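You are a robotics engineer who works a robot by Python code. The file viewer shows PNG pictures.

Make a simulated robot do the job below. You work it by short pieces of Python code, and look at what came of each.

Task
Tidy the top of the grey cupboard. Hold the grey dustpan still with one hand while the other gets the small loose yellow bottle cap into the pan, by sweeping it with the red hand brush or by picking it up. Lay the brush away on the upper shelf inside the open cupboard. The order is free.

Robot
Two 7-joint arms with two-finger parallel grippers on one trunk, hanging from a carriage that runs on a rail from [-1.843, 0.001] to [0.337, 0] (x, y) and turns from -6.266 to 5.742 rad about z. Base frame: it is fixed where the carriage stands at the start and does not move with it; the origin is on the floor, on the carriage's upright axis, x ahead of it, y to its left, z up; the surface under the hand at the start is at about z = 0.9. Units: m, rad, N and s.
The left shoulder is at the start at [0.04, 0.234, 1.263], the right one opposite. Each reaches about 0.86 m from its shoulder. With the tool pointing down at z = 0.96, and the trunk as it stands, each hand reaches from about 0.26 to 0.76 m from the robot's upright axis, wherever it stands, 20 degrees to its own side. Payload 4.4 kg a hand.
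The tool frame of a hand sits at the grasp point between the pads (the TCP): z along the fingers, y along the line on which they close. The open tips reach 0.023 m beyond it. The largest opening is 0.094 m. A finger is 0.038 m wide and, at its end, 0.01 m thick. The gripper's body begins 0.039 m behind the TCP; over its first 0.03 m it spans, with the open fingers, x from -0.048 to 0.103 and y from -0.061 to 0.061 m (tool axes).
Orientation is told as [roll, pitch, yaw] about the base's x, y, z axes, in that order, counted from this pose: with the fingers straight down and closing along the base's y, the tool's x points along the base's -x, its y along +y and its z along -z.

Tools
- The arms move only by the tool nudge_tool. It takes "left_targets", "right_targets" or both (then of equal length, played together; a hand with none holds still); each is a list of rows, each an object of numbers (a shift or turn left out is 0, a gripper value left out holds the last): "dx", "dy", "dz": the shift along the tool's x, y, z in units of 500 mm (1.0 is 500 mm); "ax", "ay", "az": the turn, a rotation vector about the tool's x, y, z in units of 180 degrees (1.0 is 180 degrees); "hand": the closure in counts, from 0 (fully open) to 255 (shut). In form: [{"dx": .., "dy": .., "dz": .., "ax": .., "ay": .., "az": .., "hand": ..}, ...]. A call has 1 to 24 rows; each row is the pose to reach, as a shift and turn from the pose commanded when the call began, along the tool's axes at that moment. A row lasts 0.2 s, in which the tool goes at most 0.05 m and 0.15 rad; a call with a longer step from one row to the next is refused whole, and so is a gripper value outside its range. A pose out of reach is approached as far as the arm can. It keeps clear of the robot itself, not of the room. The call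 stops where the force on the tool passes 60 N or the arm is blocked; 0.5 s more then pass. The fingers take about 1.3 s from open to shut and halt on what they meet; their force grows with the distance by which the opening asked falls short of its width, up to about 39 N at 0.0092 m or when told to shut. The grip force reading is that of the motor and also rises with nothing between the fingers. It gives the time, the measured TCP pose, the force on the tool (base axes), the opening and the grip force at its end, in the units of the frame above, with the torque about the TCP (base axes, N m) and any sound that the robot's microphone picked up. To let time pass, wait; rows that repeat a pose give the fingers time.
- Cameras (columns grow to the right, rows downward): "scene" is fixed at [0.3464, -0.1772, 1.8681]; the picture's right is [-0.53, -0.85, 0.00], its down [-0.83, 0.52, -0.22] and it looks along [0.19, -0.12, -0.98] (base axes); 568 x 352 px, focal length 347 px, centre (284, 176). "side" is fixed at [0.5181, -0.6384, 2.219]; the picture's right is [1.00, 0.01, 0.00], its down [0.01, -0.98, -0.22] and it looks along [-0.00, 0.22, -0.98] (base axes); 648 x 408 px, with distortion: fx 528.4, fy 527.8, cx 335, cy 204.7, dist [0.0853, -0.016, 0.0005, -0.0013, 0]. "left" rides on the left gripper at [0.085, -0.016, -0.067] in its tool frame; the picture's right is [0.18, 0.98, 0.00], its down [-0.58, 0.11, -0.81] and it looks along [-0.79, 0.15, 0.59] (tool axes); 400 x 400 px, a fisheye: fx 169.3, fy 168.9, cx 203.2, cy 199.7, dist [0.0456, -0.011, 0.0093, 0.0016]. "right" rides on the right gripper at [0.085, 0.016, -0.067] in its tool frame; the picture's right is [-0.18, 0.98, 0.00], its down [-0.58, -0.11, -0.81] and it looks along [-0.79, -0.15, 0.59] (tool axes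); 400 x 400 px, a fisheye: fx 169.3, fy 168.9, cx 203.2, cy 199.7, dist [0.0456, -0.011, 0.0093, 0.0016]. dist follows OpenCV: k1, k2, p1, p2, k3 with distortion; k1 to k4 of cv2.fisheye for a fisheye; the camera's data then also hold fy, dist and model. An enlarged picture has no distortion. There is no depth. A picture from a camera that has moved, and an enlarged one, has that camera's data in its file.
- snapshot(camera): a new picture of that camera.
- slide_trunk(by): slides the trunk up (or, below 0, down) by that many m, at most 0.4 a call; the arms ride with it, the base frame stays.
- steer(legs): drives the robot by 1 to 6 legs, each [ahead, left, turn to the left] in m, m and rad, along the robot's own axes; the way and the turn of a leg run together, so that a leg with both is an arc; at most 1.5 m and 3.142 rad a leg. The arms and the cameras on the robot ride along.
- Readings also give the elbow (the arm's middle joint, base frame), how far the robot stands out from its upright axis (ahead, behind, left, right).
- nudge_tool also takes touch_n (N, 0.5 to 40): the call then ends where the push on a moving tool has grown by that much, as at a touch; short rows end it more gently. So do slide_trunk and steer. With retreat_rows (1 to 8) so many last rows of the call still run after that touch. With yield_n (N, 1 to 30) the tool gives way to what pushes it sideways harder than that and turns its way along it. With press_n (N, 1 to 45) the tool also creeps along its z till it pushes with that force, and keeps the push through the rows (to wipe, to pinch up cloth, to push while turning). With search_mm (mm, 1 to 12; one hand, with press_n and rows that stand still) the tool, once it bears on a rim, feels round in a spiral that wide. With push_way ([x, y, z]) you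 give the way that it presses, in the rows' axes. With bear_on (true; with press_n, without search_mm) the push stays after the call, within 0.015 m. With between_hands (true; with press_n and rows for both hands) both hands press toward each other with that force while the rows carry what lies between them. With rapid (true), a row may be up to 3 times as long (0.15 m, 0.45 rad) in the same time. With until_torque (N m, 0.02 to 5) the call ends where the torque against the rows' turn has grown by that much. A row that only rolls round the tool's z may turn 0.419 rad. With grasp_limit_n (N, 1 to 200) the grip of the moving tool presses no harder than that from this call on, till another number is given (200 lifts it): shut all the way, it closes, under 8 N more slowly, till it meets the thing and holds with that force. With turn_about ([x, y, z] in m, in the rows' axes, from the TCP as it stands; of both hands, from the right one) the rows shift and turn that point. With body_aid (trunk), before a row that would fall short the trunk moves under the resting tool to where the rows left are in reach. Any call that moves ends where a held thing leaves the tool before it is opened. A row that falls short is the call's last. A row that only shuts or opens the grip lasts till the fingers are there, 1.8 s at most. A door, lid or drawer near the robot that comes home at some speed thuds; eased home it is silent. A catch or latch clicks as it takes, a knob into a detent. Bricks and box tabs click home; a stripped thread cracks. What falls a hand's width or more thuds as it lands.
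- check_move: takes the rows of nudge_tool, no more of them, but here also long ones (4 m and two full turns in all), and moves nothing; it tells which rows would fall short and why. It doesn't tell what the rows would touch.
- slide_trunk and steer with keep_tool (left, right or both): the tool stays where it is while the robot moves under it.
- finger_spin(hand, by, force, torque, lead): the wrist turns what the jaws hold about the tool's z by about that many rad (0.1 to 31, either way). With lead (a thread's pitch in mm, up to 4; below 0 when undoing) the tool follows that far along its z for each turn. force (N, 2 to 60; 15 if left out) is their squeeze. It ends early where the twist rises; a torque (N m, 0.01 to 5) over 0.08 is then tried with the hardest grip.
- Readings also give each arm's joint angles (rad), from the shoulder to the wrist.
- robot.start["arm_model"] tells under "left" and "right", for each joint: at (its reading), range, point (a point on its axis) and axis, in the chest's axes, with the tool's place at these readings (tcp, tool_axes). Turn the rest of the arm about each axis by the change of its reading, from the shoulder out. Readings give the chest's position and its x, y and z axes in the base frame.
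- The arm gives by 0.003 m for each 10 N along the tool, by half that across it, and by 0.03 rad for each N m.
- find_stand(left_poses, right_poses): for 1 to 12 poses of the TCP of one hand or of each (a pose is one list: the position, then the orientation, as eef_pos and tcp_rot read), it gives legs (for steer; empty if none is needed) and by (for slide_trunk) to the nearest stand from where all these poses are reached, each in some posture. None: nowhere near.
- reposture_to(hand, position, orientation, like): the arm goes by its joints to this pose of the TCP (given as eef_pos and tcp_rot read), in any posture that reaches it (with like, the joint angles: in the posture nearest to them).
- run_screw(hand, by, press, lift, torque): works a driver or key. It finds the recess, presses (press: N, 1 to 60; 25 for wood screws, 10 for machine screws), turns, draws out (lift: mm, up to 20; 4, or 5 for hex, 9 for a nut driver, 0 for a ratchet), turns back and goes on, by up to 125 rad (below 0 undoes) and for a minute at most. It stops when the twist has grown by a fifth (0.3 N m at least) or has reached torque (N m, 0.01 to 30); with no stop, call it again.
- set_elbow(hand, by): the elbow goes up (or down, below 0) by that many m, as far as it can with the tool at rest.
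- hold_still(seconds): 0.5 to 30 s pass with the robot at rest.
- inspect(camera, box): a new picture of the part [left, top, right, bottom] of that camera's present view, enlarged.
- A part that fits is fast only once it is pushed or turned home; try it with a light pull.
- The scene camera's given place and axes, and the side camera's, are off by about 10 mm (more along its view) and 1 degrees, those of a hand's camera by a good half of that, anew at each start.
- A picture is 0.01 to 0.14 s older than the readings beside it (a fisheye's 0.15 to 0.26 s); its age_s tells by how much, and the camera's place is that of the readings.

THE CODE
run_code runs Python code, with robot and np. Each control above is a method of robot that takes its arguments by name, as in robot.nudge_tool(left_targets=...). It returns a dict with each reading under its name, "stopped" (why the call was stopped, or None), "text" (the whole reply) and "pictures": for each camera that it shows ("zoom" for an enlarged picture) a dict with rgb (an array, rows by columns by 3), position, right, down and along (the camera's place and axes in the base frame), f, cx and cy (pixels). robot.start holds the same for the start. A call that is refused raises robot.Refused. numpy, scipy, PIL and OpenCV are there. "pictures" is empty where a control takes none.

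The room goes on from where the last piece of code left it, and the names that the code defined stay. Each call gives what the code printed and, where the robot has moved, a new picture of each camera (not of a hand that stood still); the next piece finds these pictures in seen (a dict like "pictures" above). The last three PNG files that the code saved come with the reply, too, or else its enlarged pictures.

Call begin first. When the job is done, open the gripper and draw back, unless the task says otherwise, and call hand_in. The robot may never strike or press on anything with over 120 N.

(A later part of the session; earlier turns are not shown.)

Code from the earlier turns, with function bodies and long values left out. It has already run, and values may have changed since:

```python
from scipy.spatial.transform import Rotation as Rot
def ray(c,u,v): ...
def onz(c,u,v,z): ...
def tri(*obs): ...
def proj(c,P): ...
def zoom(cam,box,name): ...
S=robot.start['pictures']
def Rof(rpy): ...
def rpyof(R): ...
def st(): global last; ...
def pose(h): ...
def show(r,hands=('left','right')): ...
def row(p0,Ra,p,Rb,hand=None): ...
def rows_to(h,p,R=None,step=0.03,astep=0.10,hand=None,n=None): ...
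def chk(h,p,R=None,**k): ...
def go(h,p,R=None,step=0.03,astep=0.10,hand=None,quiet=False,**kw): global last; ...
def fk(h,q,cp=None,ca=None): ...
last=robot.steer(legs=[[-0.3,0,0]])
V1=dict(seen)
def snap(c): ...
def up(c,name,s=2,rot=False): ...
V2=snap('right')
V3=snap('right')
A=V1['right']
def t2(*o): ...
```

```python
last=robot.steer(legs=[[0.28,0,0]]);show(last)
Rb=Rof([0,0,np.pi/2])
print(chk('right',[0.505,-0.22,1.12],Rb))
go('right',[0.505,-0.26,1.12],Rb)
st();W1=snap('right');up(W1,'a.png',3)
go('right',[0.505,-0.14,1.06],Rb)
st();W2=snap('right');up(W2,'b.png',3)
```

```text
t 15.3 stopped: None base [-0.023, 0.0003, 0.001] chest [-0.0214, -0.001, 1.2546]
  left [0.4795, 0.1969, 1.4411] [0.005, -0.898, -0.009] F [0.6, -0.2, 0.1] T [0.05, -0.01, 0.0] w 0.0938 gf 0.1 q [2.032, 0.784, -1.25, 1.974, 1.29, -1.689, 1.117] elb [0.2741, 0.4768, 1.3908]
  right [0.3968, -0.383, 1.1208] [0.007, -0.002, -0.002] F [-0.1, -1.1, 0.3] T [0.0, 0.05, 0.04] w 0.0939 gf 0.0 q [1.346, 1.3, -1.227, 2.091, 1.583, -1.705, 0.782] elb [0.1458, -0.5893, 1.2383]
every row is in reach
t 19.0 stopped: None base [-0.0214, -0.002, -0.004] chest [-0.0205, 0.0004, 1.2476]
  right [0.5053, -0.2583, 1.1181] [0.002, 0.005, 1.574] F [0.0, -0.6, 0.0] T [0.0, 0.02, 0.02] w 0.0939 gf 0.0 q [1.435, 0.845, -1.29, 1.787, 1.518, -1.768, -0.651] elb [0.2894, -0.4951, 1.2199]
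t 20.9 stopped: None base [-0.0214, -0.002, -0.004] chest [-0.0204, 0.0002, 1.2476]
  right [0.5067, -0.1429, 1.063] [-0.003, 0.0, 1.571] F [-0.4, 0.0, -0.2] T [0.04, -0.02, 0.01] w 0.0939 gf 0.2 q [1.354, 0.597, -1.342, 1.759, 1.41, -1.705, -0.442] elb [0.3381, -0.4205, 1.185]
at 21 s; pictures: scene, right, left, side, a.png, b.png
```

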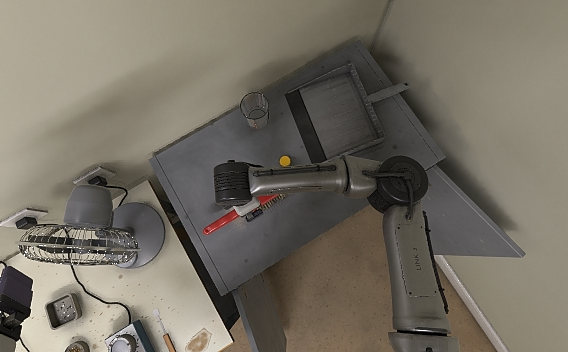

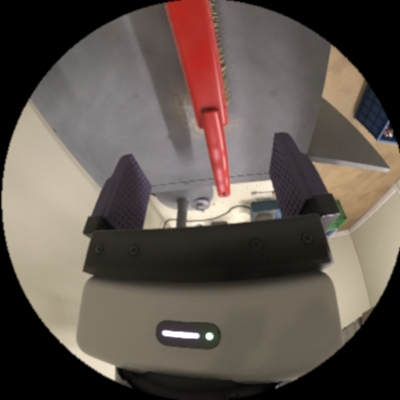

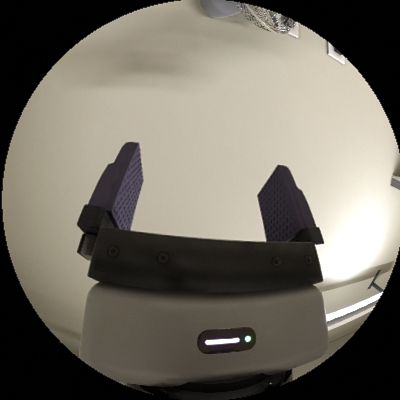

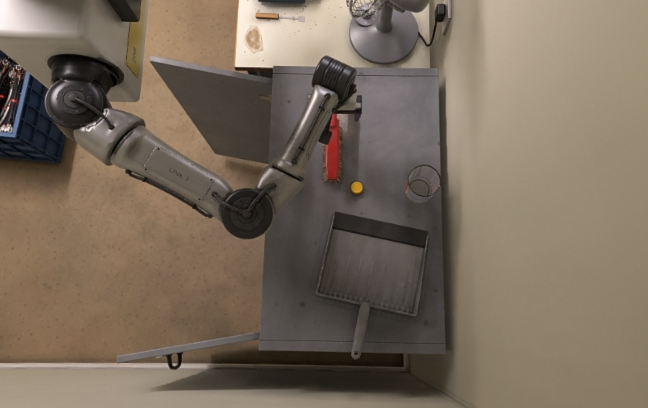

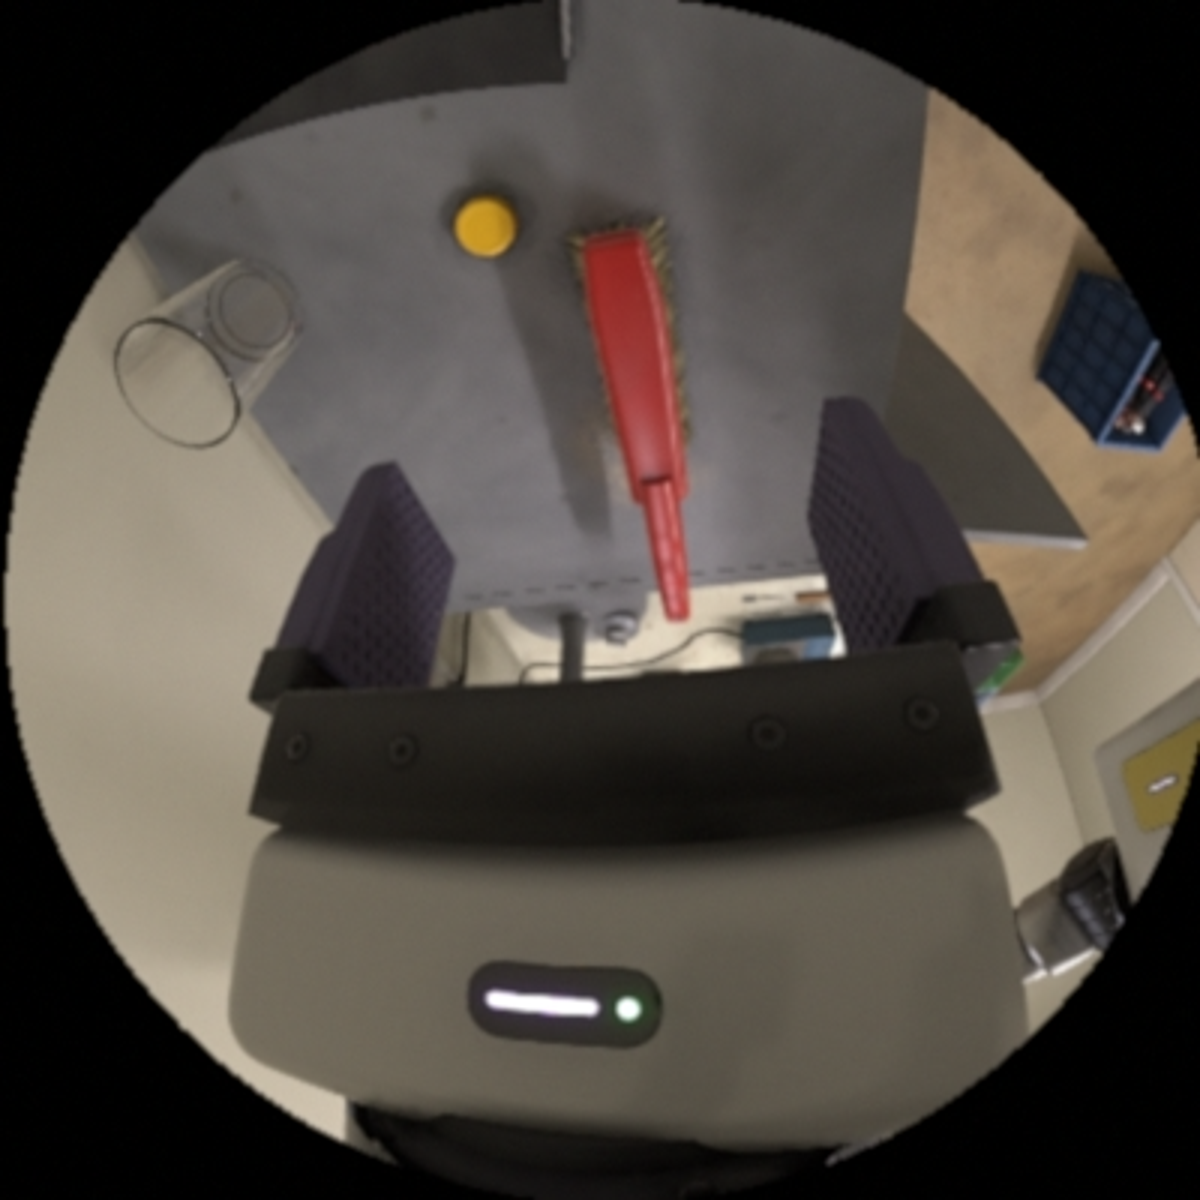

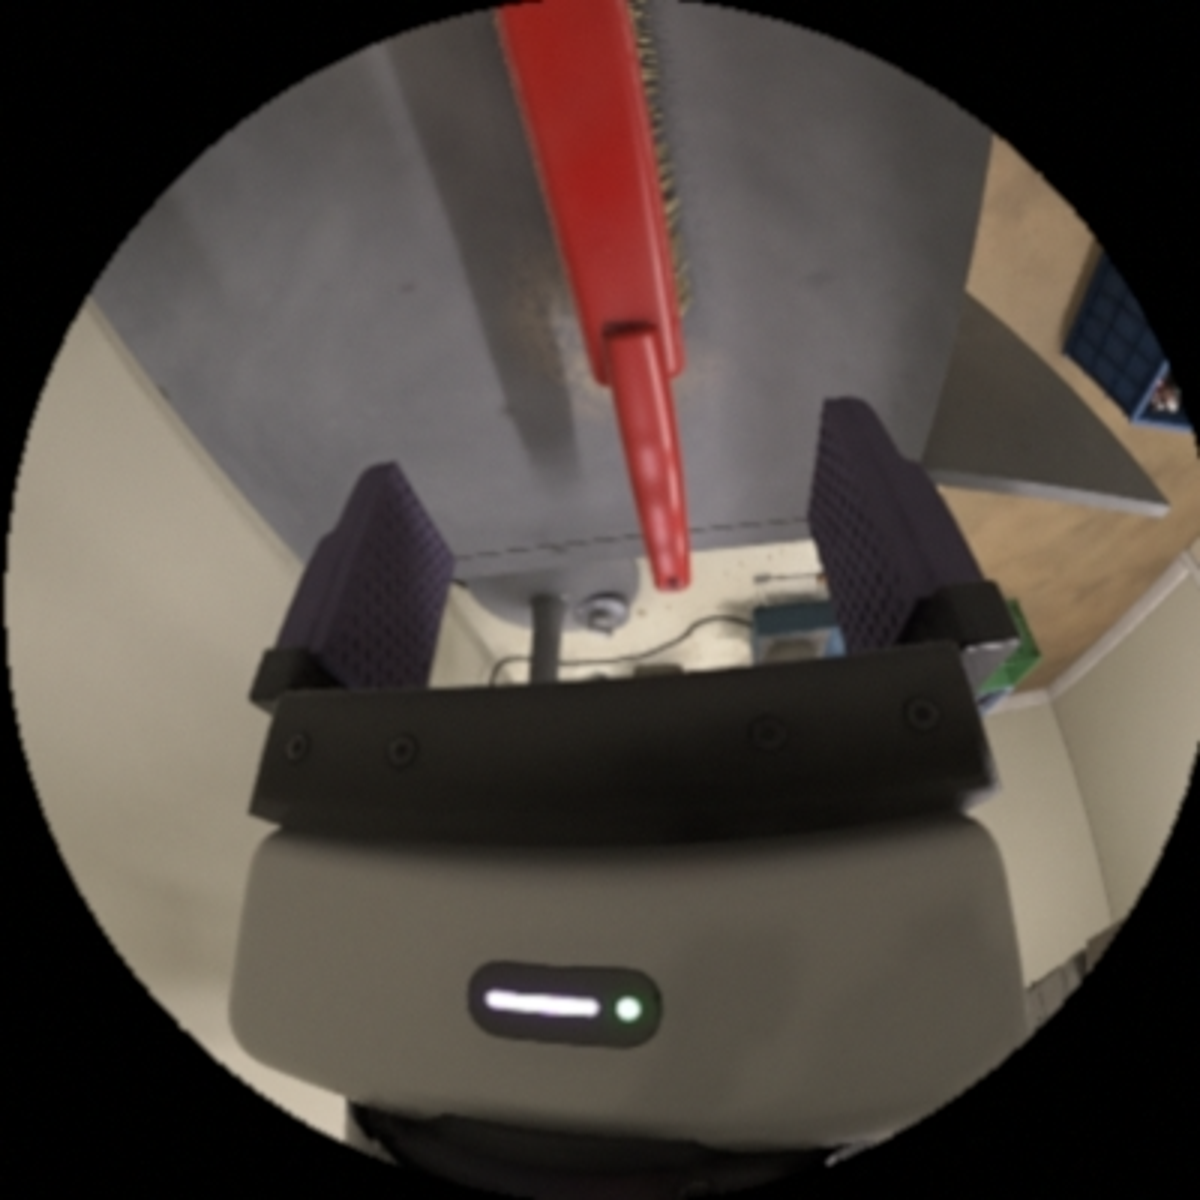

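```python
def t3(*o): return tri(*[(c,(u+.5)/3-.5,(v+.5)/3-.5) for c,u,v in o])
def o3(c,u,v,z): return onz(c,(u+.5)/3-.5,(v+.5)/3-.5,z)
print('neck',t3((W1,656,482),(W2,630,330)))
print('hole',t3((W1,677,615),(W2,672,581)))
print('spot',t3((W1,501,418),(W2,406,288)))
print('spot2',t3((W1,565,497),(W2,507,410)))
print('blockL',t3((W1,636,500),(W2,598,383)),t3((W1,686,495),(W2,682,370)))
print('cap',o3(W1,485,227,0.913),'lip',o3(W1,567,82,0.9))
go('right',[0.43,-0.16,1.05],Rof([0,0,0]))
st();W3=snap('right');up(W3,'a.png',3)
```

```text
neck (array([ 0.4983, -0.1559,  0.968 ]), [0.0006, 0.0006])
hole (array([0.4984, 0.003 , 0.9506]), [0.0002, 0.0002])
spot (array([ 0.5973, -0.1718,  0.8967]), [0.0006, 0.0006])
spot2 (array([ 0.5724, -0.0919,  0.896 ]), [0.0003, 0.0003])
blockL (array([ 0.5142, -0.1276,  0.9499]), [0.0004, 0.0004]) (array([ 0.482 , -0.13  ,  0.9535]), [0.0004, 0.0004])
cap [ 0.5623 -0.2989  0.913 ] lip [ 0.5074 -0.3601  0.9   ]
t 25.2 stopped: None base [-0.0214, -0.0021, -0.004] chest [-0.0204, 0.0002, 1.2511]
  right [0.4297, -0.1595, 1.0496] [0.003, 0.0, -0.007] F [-0.3, -0.2, -0.6] T [0.01, 0.01, 0.01] w 0.0939 gf 0.1 q [1.227, 0.716, -1.262, 2.049, 1.375, -1.752, 1.281] elb [0.3056, -0.4581, 1.157]
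at 26 s; pictures: scene, right, side, a.png
```

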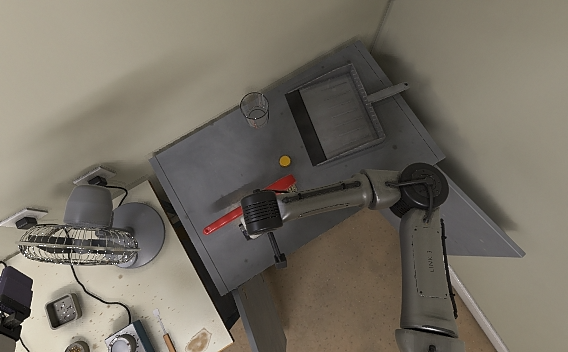

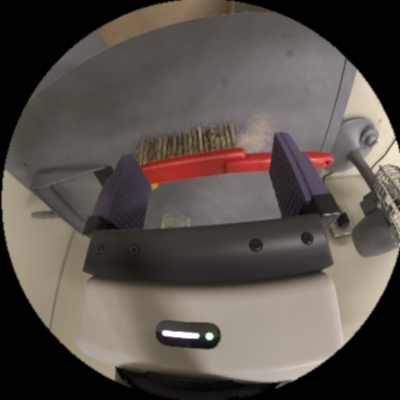

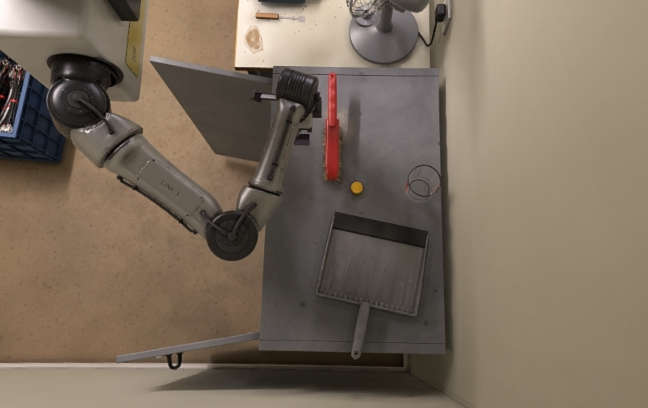

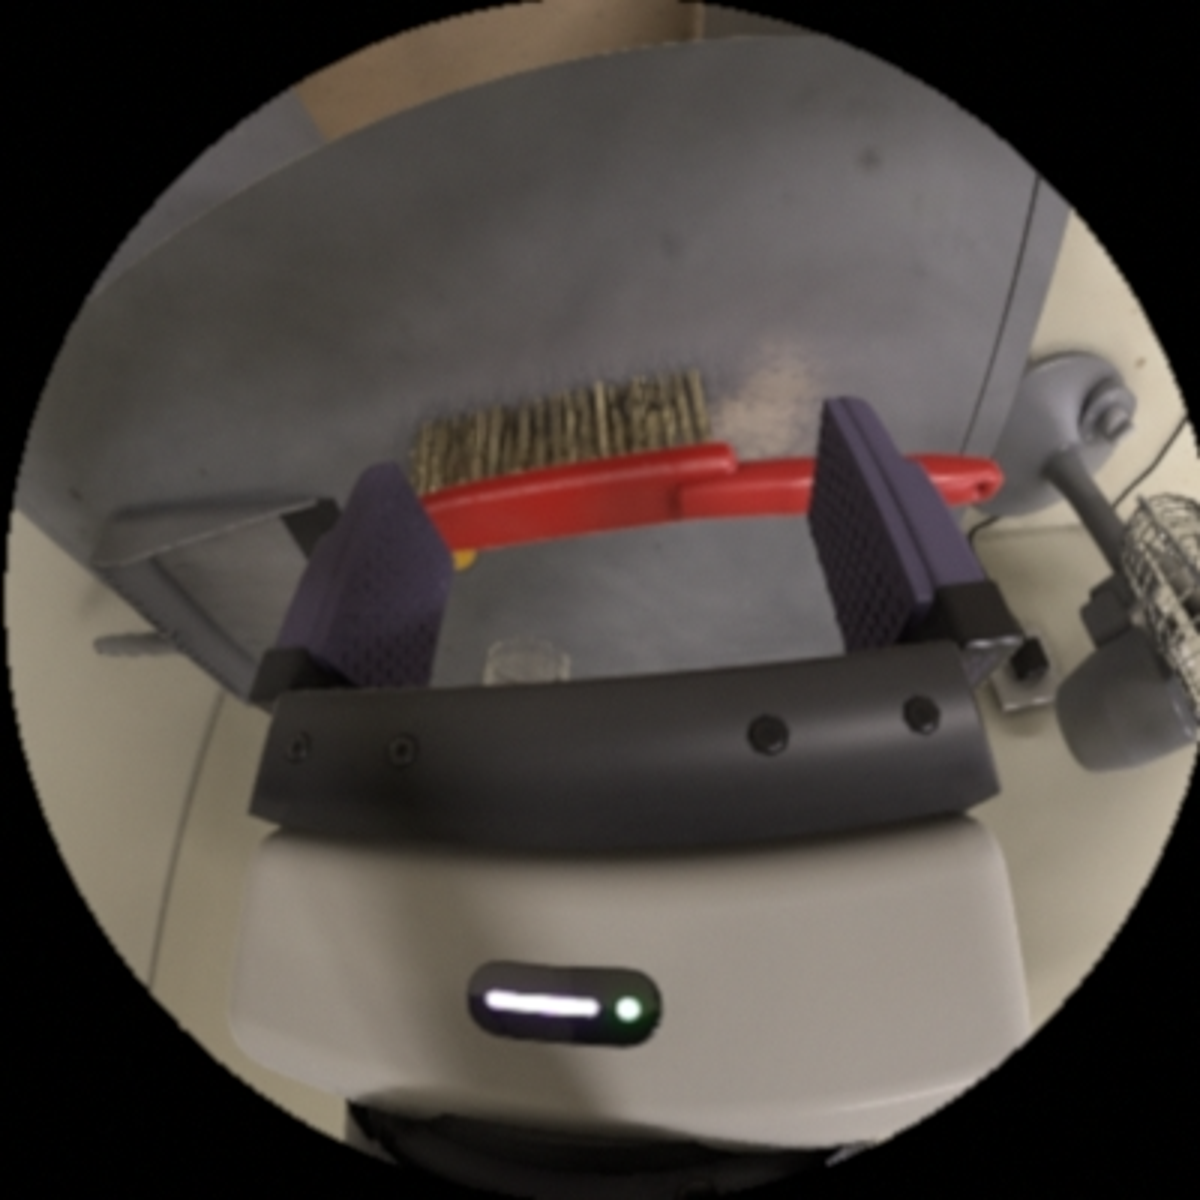

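```python
print('hole',t3((W1,677,615),(W2,672,581),(W3,984,487)))
print('neck',t3((W1,656,482),(W2,630,330),(W3,681,503)))
print('blockcorner',t3((W1,686,495),(W2,682,370),(W3,733,458)))
def onx(c,u,v,x):
    o,d=ray(c,(u+.5)/3-.5,(v+.5)/3-.5); return o+d*(x-o[0])/d[0]
print('block bottom',onx(W3,728,443,0.482),'bristle bottom',onx(W3,700,372,0.478),'handle bottom',onx(W3,780,460,0.49),'handle top far',onx(W3,780,515,0.505))
print('tip',o3(W1,613,235,0.958))
# finger tips as seen by the camera, for calibration
p,Rr=pose('right')
for s in (1,-1):
  for x in (0.019,-0.019,0.01,-0.01):
    print(s,x,(proj(W3,p+Rr@np.array([x,s*0.047,0.023]))+.5)*3-.5)
```

```text
hole (array([0.499 , 0.0004, 0.9559]), [0.0029, 0.0027, 0.0056])
neck (array([ 0.4994, -0.1436,  0.951 ]), [0.0017, 0.0045, 0.0029])
blockcorner (array([ 0.4824, -0.1197,  0.9427]), [0.0005, 0.004, 0.0044])
block bottom [ 0.482  -0.1168  0.9364] bristle bottom [ 0.478  -0.121   0.8775] handle bottom [ 0.49   -0.0946  0.9423] handle top far [ 0.505  -0.0983  0.9615]
tip [ 0.4989 -0.2903  0.958 ]
1 0.019 [807.2516 425.8394]
1 -0.019 [794.2059 542.2705]
1 0.01 [804.1993 457.8968]
1 -0.01 [797.2603 518.8726]
-1 0.019 [404.7425 486.307 ]
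-1 -0.019 [464.509  581.5146]
-1 0.01 [420.5402 512.0732]
-1 -0.01 [451.9525 562.0088]
at 26 s; pictures: none, as the robot has not moved
```

```python
from scipy.optimize import least_squares
def corr(c,x):
    B=np.array([c['right'],c['down'],c['along']]).T
    B2=B@Rot.from_rotvec(x[3:6]).as_matrix()
    d=dict(c);d['position']=np.array(c['position'])+B@x[:3];d['right'],d['down'],d['along']=B2.T
    return d
def px(u,v,s=3): return np.array([(u+.5)/s-.5,(v+.5)/s-.5])
tracks=dict(
 hole=[(W1,px(677,615)),(W2,px(672,581)),(W3,px(984,487))],
 neck=[(W1,px(656,482)),(W2,px(630,330)),(W3,px(681,503))],
 bc=[(W1,px(686,495)),(W2,px(682,370)),(W3,px(733,458))],
 sp=[(W1,px(501,418)),(W2,px(406,288)),(W3,px(657,547))],
 sp2=[(W1,px(565,497)),(W2,px(507,410))],
 door=[(W1,px(1085,543)),(W2,px(1167,511))],
 shFR=[(A,px(362,215,2)),(V2,px(274,198,2)),(V3,px(212,189,2))],
 shFL=[(A,px(620,197,2)),(V2,px(629,156,2)),(V3,px(679,136,2))],
)
p3,R3=pose('right')
fing=[([0.019,0.047,0.023],px(822,402)),([-0.019,0.047,0.023],px(810,515)),([0.019,-0.047,0.023],px(397,465)),([-0.019,-0.047,0.023],px(455,557))]
names=list(tracks)
P0=np.array([tri(*[(c,*u) for c,u in tracks[n]])[0] for n in names])
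def res(x):
    r=[];P=x[6:].reshape(-1,3)
    for n,Pt in zip(names,P):
        for c,u in tracks[n]: r+=list(proj(corr(c,x),Pt)-u)
    for t,u in fing: r+=list((proj(corr(W3,x),p3+R3@np.array(t))-u)/2)
    r+=list(x[:3]/0.005)+list(x[3:6]/0.01)
    return np.array(r)
sol=least_squares(res,np.r_[np.zeros(6),P0.ravel()],loss='soft_l1')
XR=sol.x[:6];print(XR);print(np.round(res(sol.x),1))
for n,Pt in zip(names,sol.x[6:].reshape(-1,3)):print(n,Pt)
W3c=corr(W3,XR);W1c=corr(W1,XR)
print('block bottom',onx(W3c,728,443,0.484),'bristle bottom',onx(W3c,700,372,0.48),'handle bottom',onx(W3c,780,460,0.492),'handle top far',onx(W3c,780,515,0.507))
print('cap',o3(W1c,485,227,0.913),'tip',o3(W1c,613,235,0.958))
```

```text
[-0.001   0.003   0.0076 -0.0135  0.0016 -0.001 ]
[ 0.1  0.3 -0.2  0.5 -0.4 -0.4  0.3 -1.7 -0.   0.4  0.1  0.3  0.2 -0.2
 -0.2  0.5 -0.3 -0.1 -0.2 -0.2  0.2 -0.1  0.2  0.3  0.  -0.  -0.   0.
  0.1  0.3 -0.1 -0.3  0.1  0.6  0.  -0.7 -0.1  0.2  0.2 -0.1 -0.1  0.
 -0.  -0.   0.3 -1.3 -0.5  1.  -0.2 -0.9  0.7  1.  -0.2  0.6  1.5 -1.4
  0.2 -0.1]
hole [ 0.5002 -0.0082  0.9686]
neck [ 0.5007 -0.1434  0.9619]
bc [ 0.4846 -0.1208  0.9553]
sp [ 0.5995 -0.1611  0.8976]
sp2 [ 0.5734 -0.0844  0.9017]
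door [-0.0013  0.0789  0.8757]
shFR [ 0.3566 -0.6556  0.4824]
shFL [0.3616 0.0214 0.4898]
block bottom [ 0.484  -0.1209  0.9463] bristle bottom [ 0.48   -0.1252  0.8924] handle bottom [ 0.492  -0.0998  0.9512] handle top far [ 0.507  -0.1029  0.9686]
cap [ 0.5649 -0.2878  0.913 ] tip [ 0.5017 -0.2799  0.958 ]
at 26 s; pictures: none, as the robot has not moved
```

```python
go('right',[0.50,-0.095,1.05],Rb)
go('right',[0.50,-0.095,1.00],Rb,step=0.015,hand=70)
st();show(last,('right',));W4=snap('right');up(W4,'a.png',3)
```

```text
t 29.4 stopped: None base [-0.0214, -0.002, -0.004] chest [-0.0205, -0.0009, 1.2497]
  right [0.4998, -0.0944, 1.049] [0.003, 0.004, 1.575] F [-0.4, 0.1, 0.5] T [-0.01, 0.01, 0.02] w 0.0939 gf 0.1 q [1.346, 0.494, -1.374, 1.731, 1.391, -1.695, -0.368] elb [0.3552, -0.3849, 1.1797]
t 30.7 stopped: None base [-0.0214, -0.002, -0.004] chest [-0.0194, -0.0003, 1.2517]
  right [0.5002, -0.097, 0.9992] [0.0, 0.0, 1.57] F [0.3, -0.1, -0.3] T [0.02, 0.0, 0.02] w 0.0683 gf 0.0 q [1.278, 0.497, -1.421, 1.71, 1.318, -1.613, -0.38] elb [0.3491, -0.3875, 1.157]
t 31.2 stopped: None base [-0.0214, -0.002, -0.004] chest [-0.0194, -0.0002, 1.2517]
  right [0.5001, -0.097, 0.9994] [0.002, 0.0, 1.57] F [-0.3, 0.0, 0.0] T [0.01, -0.02, 0.0] w 0.0683 gf 0.0 q [1.278, 0.497, -1.421, 1.712, 1.319, -1.613, -0.38] elb [0.3491, -0.3875, 1.157]
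at 31 s; pictures: scene, right, side, a.png
```

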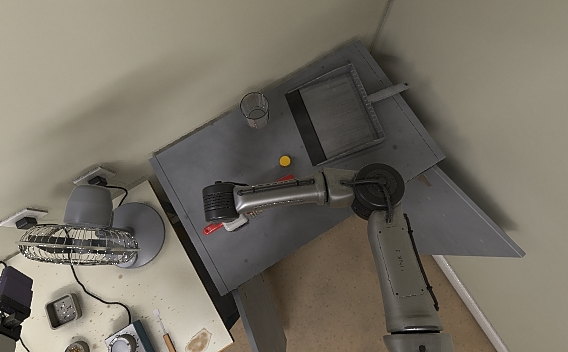

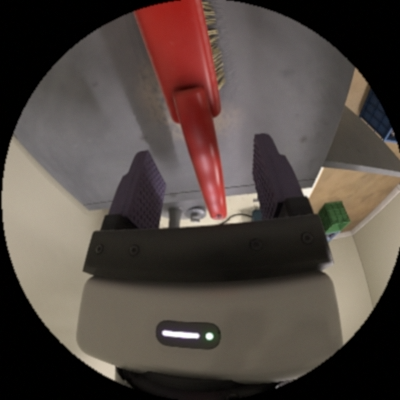

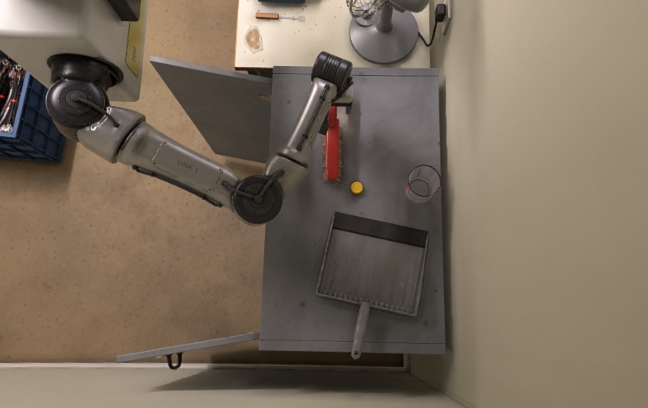

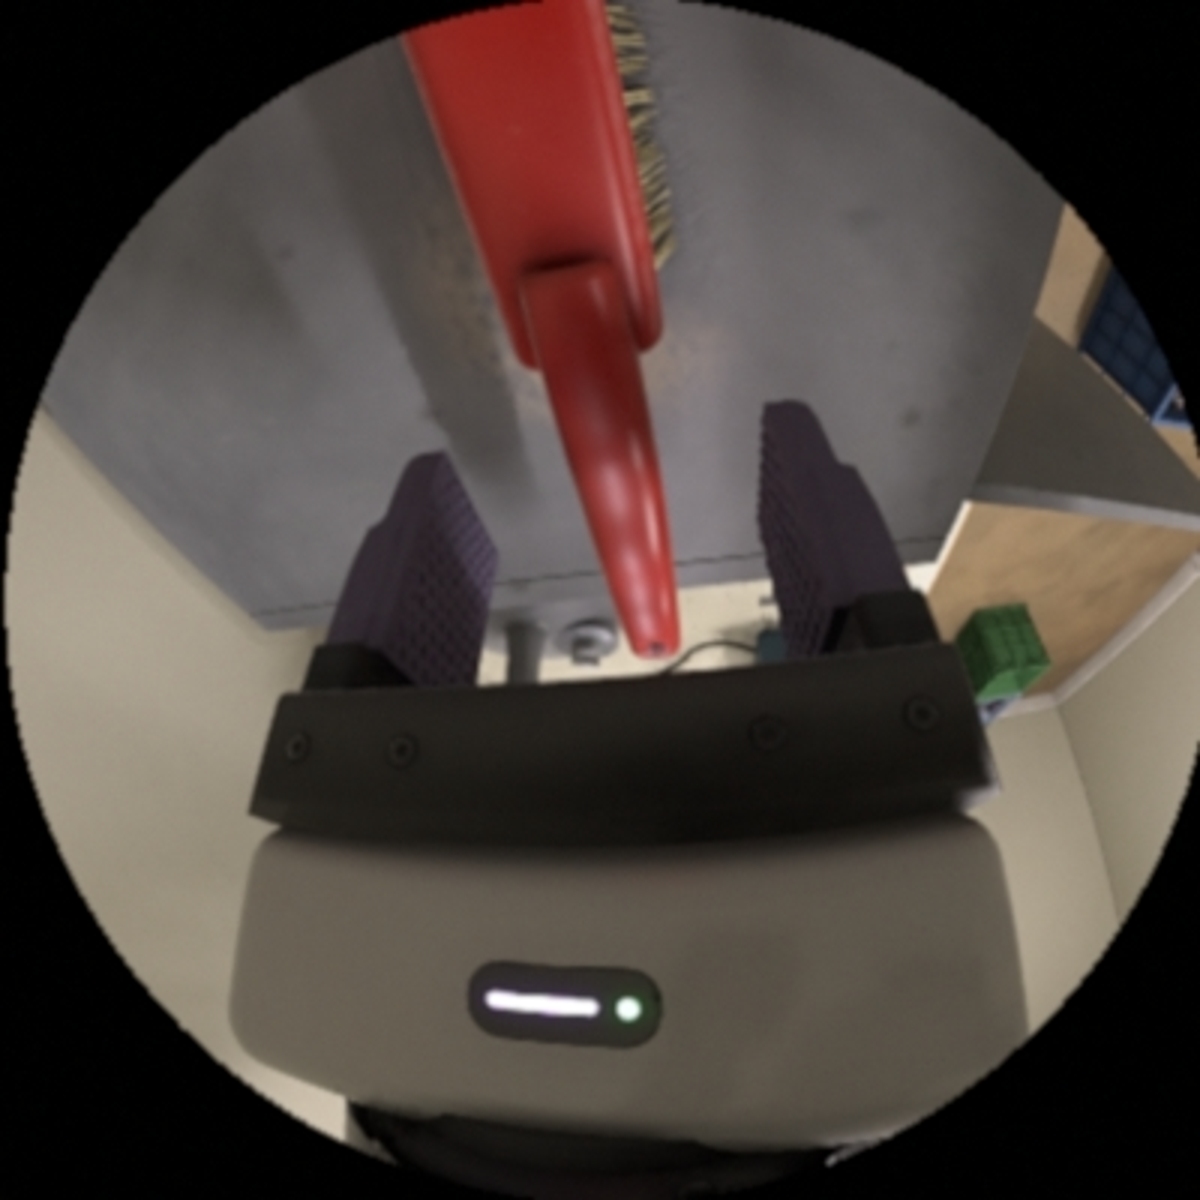

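```python
W4c=corr(W4,XR);W2c=corr(W2,XR)
print('hole',t3((W3c,984,487),(W4c,656,648)),'neck',t3((W3c,681,503),(W4c,566,268)),'bc',t3((W3c,733,458),(W4c,660,340)))
go('right',[0.5005,-0.097,0.960],Rb,step=0.01,touch_n=5)
def grip(h,v,**kw):
    global last
    last=robot.nudge_tool(**{h+'_targets':[dict(hand=v)]},**kw); show(last,(h,))
if not last['stopped']:
    grip('right',255,grasp_limit_n=30)
    st();show(last,('right',))
W5=snap('right');up(W5,'a.png',2)
```

```text
hole (array([ 0.4981, -0.0099,  0.9713]), [0.0001, 0.0001]) neck (array([ 0.4988, -0.1433,  0.9634]), [0.0003, 0.0003]) bc (array([ 0.4831, -0.1208,  0.9574]), [0.0, 0.0])
t 33.2 stopped: None base [-0.0214, -0.002, -0.004] chest [-0.0194, -0.0002, 1.2517]
  right [0.5008, -0.0958, 0.9594] [0.002, 0.0, 1.57] F [-0.1, -0.7, -0.1] T [-0.01, 0.02, 0.02] w 0.0683 gf 0.0 q [1.222, 0.487, -1.449, 1.67, 1.262, -1.557, -0.403] elb [0.3428, -0.3816, 1.1362]
t 35.3 stopped: None base [-0.0214, -0.002, -0.004] chest [-0.0194, -0.0002, 1.2516]
  right [0.5007, -0.0957, 0.9596] [0.0, -0.004, 1.569] F [0.6, -0.4, -1.1] T [0.11, 0.0, -0.04] w 0.0218 gf 27.6 q [1.222, 0.489, -1.447, 1.672, 1.264, -1.555, -0.405] elb [0.3428, -0.3816, 1.1362]
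t 35.8 stopped: None base [-0.0214, -0.002, -0.004] chest [-0.0194, -0.0002, 1.2517]
  right [0.5006, -0.0956, 0.9592] [-0.001, -0.002, 1.569] F [0.5, -0.9, 0.5] T [0.08, -0.01, 0.01] w 0.0218 gf 27.7 q [1.222, 0.487, -1.449, 1.672, 1.262, -1.557, -0.403] elb [0.3428, -0.3816, 1.1362]
at 36 s; pictures: scene, right, side, a.png
```

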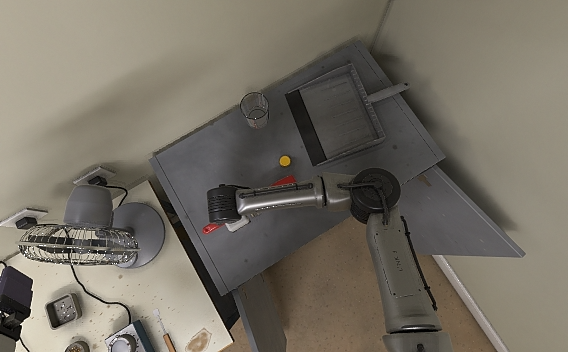

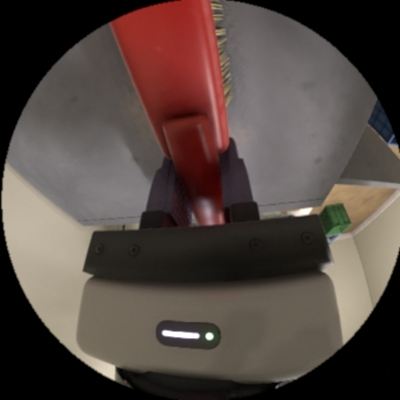

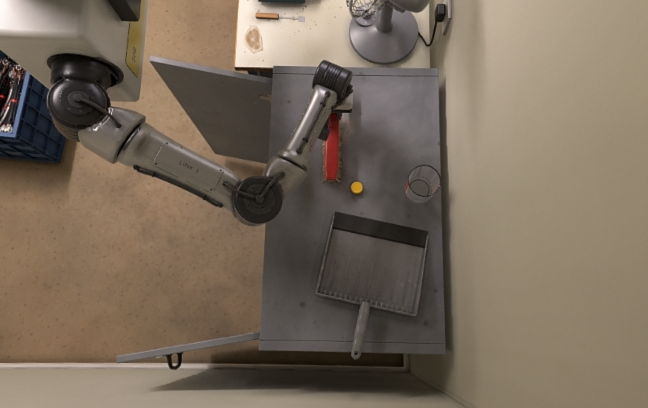

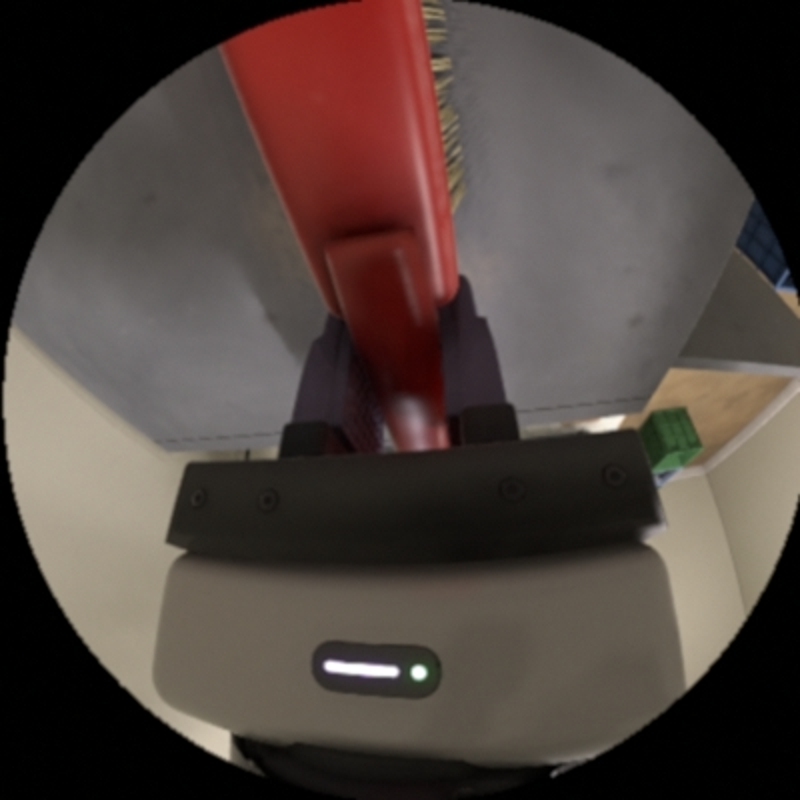

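```python
go('right',[0.5005,-0.096,1.0],Rb,step=0.008)
go('right',[0.49,-0.11,1.08],Rb,step=0.02)
last=robot.hold_still(seconds=1);show(last,('right',))
W6=snap('right');up(W6,'a.png',2)
```

```text
t 37.5 stopped: None base [-0.0214, -0.002, -0.004] chest [-0.0195, -0.0002, 1.2516]
  right [0.4994, -0.0969, 1.0018] [-0.003, -0.001, 1.568] F [-0.6, -0.6, -1.5] T [0.17, 0.0, 0.01] w 0.0218 gf 27.8 q [1.274, 0.497, -1.41, 1.714, 1.314, -1.623, -0.382] elb [0.3489, -0.3882, 1.1537]
t 38.6 stopped: None base [-0.0214, -0.002, -0.004] chest [-0.0193, -0.0006, 1.2468]
  right [0.4914, -0.1086, 1.0795] [0.0, 0.003, 1.574] F [0.5, -0.9, -2.5] T [0.2, -0.05, -0.03] w 0.0218 gf 27.4 q [1.391, 0.538, -1.349, 1.791, 1.447, -1.733, -0.351] elb [0.3525, -0.4024, 1.1931]
t 39.6 stopped: None base [-0.0214, -0.002, -0.004] chest [-0.0195, -0.0006, 1.2468]
  right [0.491, -0.1084, 1.0792] [0.001, 0.001, 1.575] F [0.4, 0.1, -2.4] T [0.18, 0.04, -0.01] w 0.0218 gf 27.9 q [1.391, 0.538, -1.349, 1.791, 1.447, -1.731, -0.351] elb [0.352, -0.3997, 1.1962]
at 40 s; pictures: scene, right, side, a.png
```

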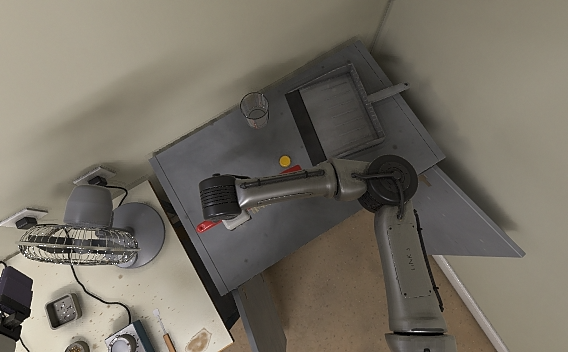

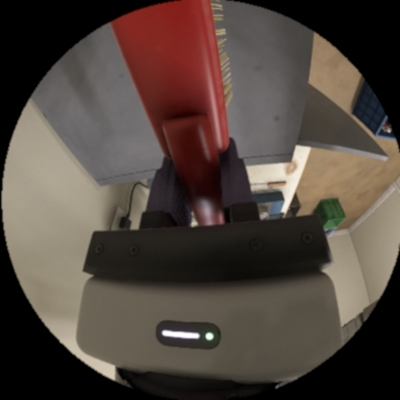

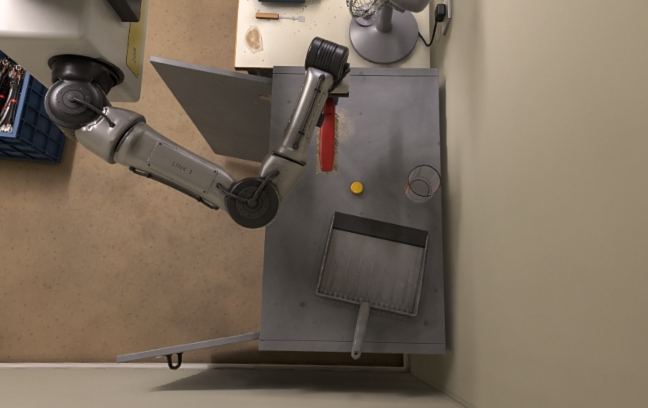

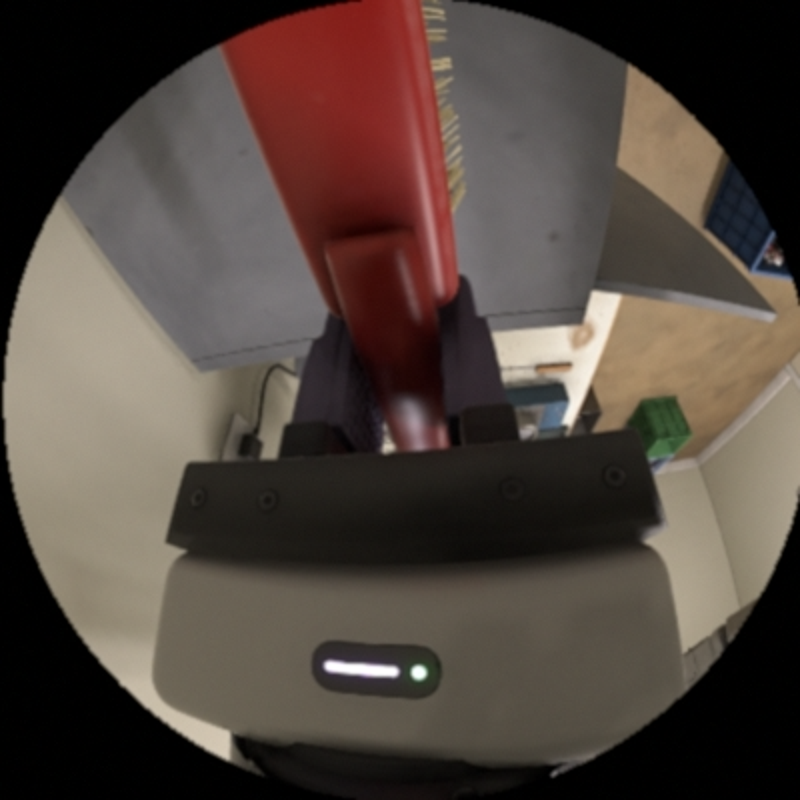

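```python
go('right',[0.47,-0.31,1.08],Rb,step=0.025)
last=robot.steer(legs=[[-0.28,0,0]]);show(last);print(last['stands out'],last['trunk travel left (down, up)'])
```

```text
t 41.8 stopped: None base [-0.0214, -0.002, -0.004] chest [-0.0202, 0.0004, 1.2496]
  right [0.4695, -0.3096, 1.0805] [0.005, 0.001, 1.568] F [0.0, 0.9, -2.0] T [0.14, -0.03, 0.0] w 0.0218 gf 27.8 q [1.332, 1.014, -1.283, 1.908, 1.482, -1.696, -0.7] elb [0.238, -0.5379, 1.2059]
t 44.2 stopped: None base [-0.295, 0.0008, 0.001] chest [-0.3004, 0.0004, 1.2509]
  left [0.199, 0.1978, 1.4401] [0.006, -0.898, -0.007] F [-0.2, -0.3, 0.3] T [0.05, -0.03, -0.02] w 0.0938 gf 0.1 q [2.037, 0.78, -1.248, 1.963, 1.293, -1.693, 1.112] elb [-0.0072, 0.4785, 1.3896]
  right [0.1905, -0.3092, 1.0808] [-0.002, 0.001, 1.57] F [0.2, -0.2, -2.5] T [0.21, 0.0, 0.02] w 0.0218 gf 27.8 q [1.33, 1.016, -1.283, 1.913, 1.477, -1.691, -0.698] elb [-0.0396, -0.5406, 1.2091]
[0.545, 0.094, 0.552, 0.613] [-0.388, 0.382]
at 44 s; pictures: scene, right, left, side
```

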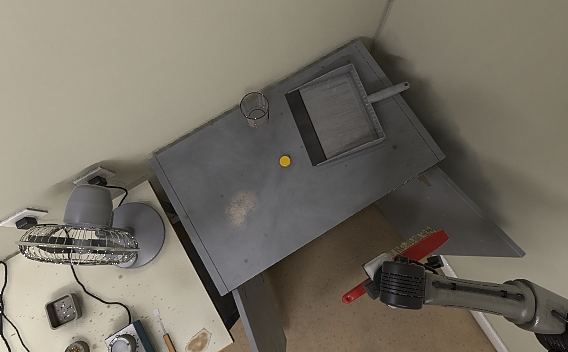

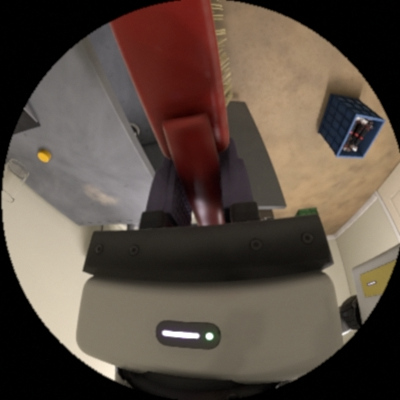

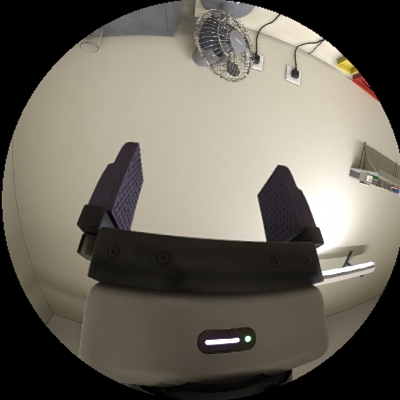

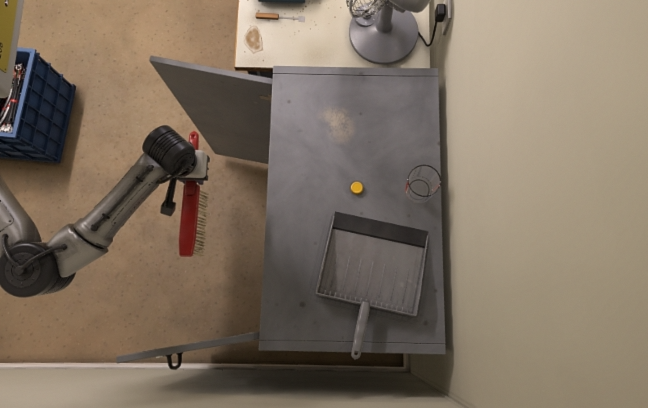

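```python
z=zoom('side',[300,95,400,205],'a.png')
last=robot.slide_trunk(by=-0.2);show(last)
if not last['stopped']:
    last=robot.slide_trunk(by=-0.16);show(last)
print(last['stands out'],last['trunk travel left (down, up)'])
print(chk('right',[0.20,-0.32,0.60],Rb))
```

```text
t 47.3 stopped: None base [-0.2953, 0.0008, 0.001] chest [-0.3008, -0.0001, 1.0525]
  left [0.1991, 0.1984, 1.2402] [0.006, -0.898, -0.007] F [0.3, 0.3, 0.0] T [0.02, 0.0, 0.01] w 0.0938 gf 0.0 q [2.037, 0.78, -1.25, 1.965, 1.293, -1.691, 1.112] elb [-0.0095, 0.4758, 1.1908]
  right [0.1901, -0.3079, 0.8808] [-0.002, 0.001, 1.57] F [-0.3, 1.0, -2.2] T [0.24, 0.03, -0.03] w 0.0218 gf 27.4 q [1.33, 1.016, -1.285, 1.913, 1.477, -1.689, -0.698] elb [-0.044, -0.5357, 1.011]
t 49.9 stopped: None base [-0.2953, 0.0008, 0.001] chest [-0.3004, 0.0005, 0.8936]
  left [0.1988, 0.1992, 1.0817] [0.006, -0.898, -0.007] F [-0.1, 0.2, 0.3] T [0.01, 0.01, 0.01] w 0.0938 gf 0.1 q [2.037, 0.782, -1.25, 1.969, 1.293, -1.691, 1.115] elb [-0.0076, 0.4785, 1.0311]
  right [0.19, -0.3081, 0.7219] [-0.002, 0.001, 1.57] F [-0.3, 0.5, -2.3] T [0.22, -0.01, 0.0] w 0.0218 gf 27.5 q [1.33, 1.016, -1.286, 1.913, 1.475, -1.688, -0.696] elb [-0.0399, -0.5358, 0.8493]
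[0.545, 0.094, 0.552, 0.613] [-0.028, 0.742]
every row is in reach
at 50 s; pictures: scene, right, left, side, a.png
```

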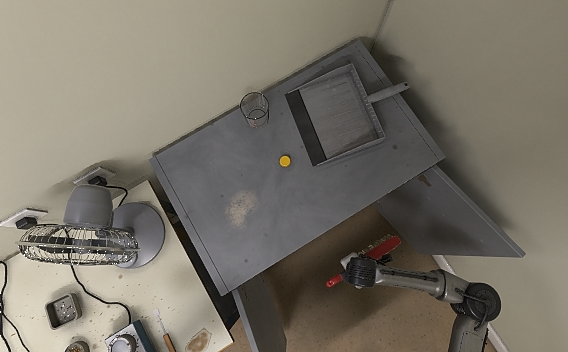

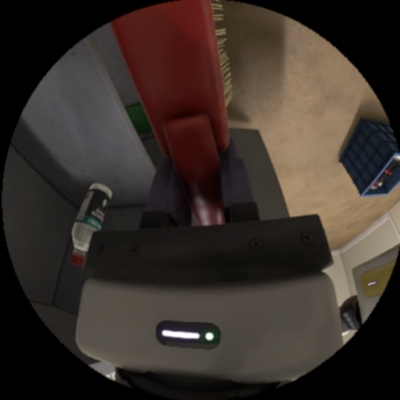

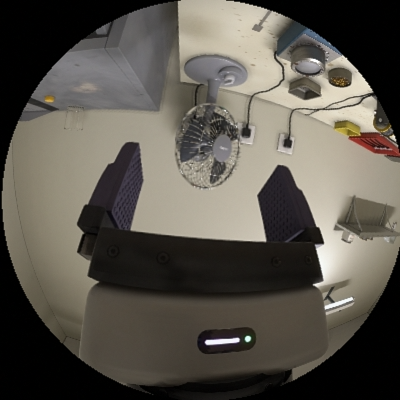

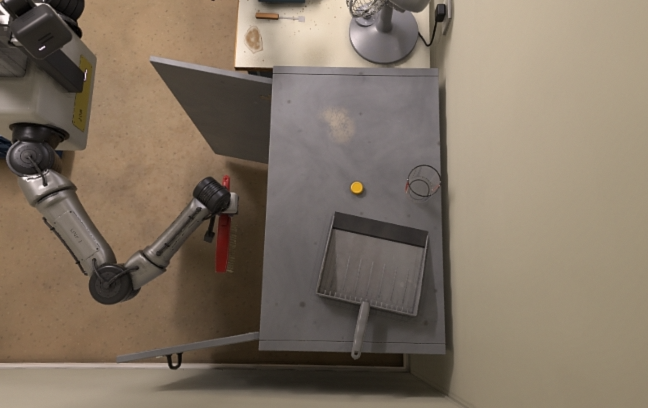

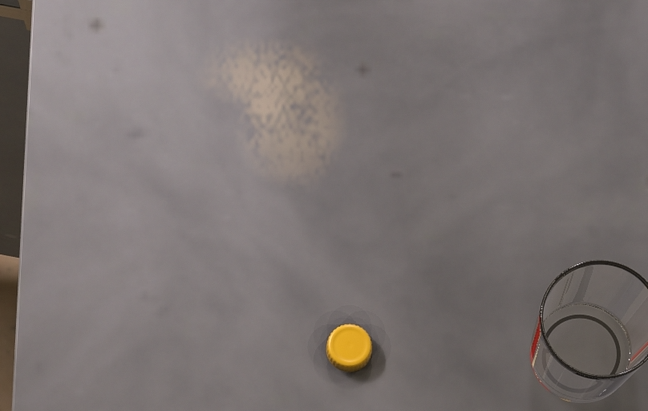

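```python
go('right',[0.18,-0.32,0.595],Rb,step=0.02)
last=robot.steer(legs=[[0.14,0,0]],touch_n=10);show(last)
print(chk('right',[0.49,-0.32,0.595],Rb))
print(fk('right',last['right_joint angles'])[2])
W7=snap('right');up(W7,'a.png',2)
```

```text
t 51.9 stopped: None base [-0.2953, 0.0008, 0.001] chest [-0.3005, 0.0004, 0.8936]
  right [0.1798, -0.3219, 0.5933] [-0.002, 0.001, 1.57] F [0.2, -1.0, -2.6] T [0.21, 0.02, -0.01] w 0.0218 gf 27.6 q [1.11, 1.025, -1.361, 1.862, 1.288, -1.459, -0.742] elb [-0.0572, -0.5388, 0.8014]
t 55.4 stopped: None base [-0.1607, 0.0008, 0.005] chest [-0.1632, 0.001, 0.8931]
  left [0.337, 0.1985, 1.0795] [0.008, -0.898, -0.009] F [0.2, -0.7, 0.0] T [0.01, -0.01, -0.03] w 0.0938 gf 0.0 q [2.035, 0.784, -1.25, 1.969, 1.292, -1.689, 1.115] elb [0.1274, 0.4814, 1.0322]
  right [0.3177, -0.321, 0.5928] [-0.002, 0.001, 1.57] F [-0.5, 0.2, -1.5] T [0.17, -0.03, 0.0] w 0.0218 gf 27.0 q [1.11, 1.025, -1.361, 1.864, 1.288, -1.459, -0.742] elb [0.0779, -0.5389, 0.8021]
every row is in reach
[[-0.1232 -0.1604  0.8931]
 [-0.1232 -0.2334  0.893 ]
 [-0.0711 -0.3294  0.8671]
 [ 0.077  -0.5376  0.8007]
 [ 0.1684 -0.4822  0.7805]
 [ 0.317  -0.3201  0.756 ]
 [ 0.3171 -0.3201  0.701 ]]
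at 55 s; pictures: scene, right, left, side, a.png
```

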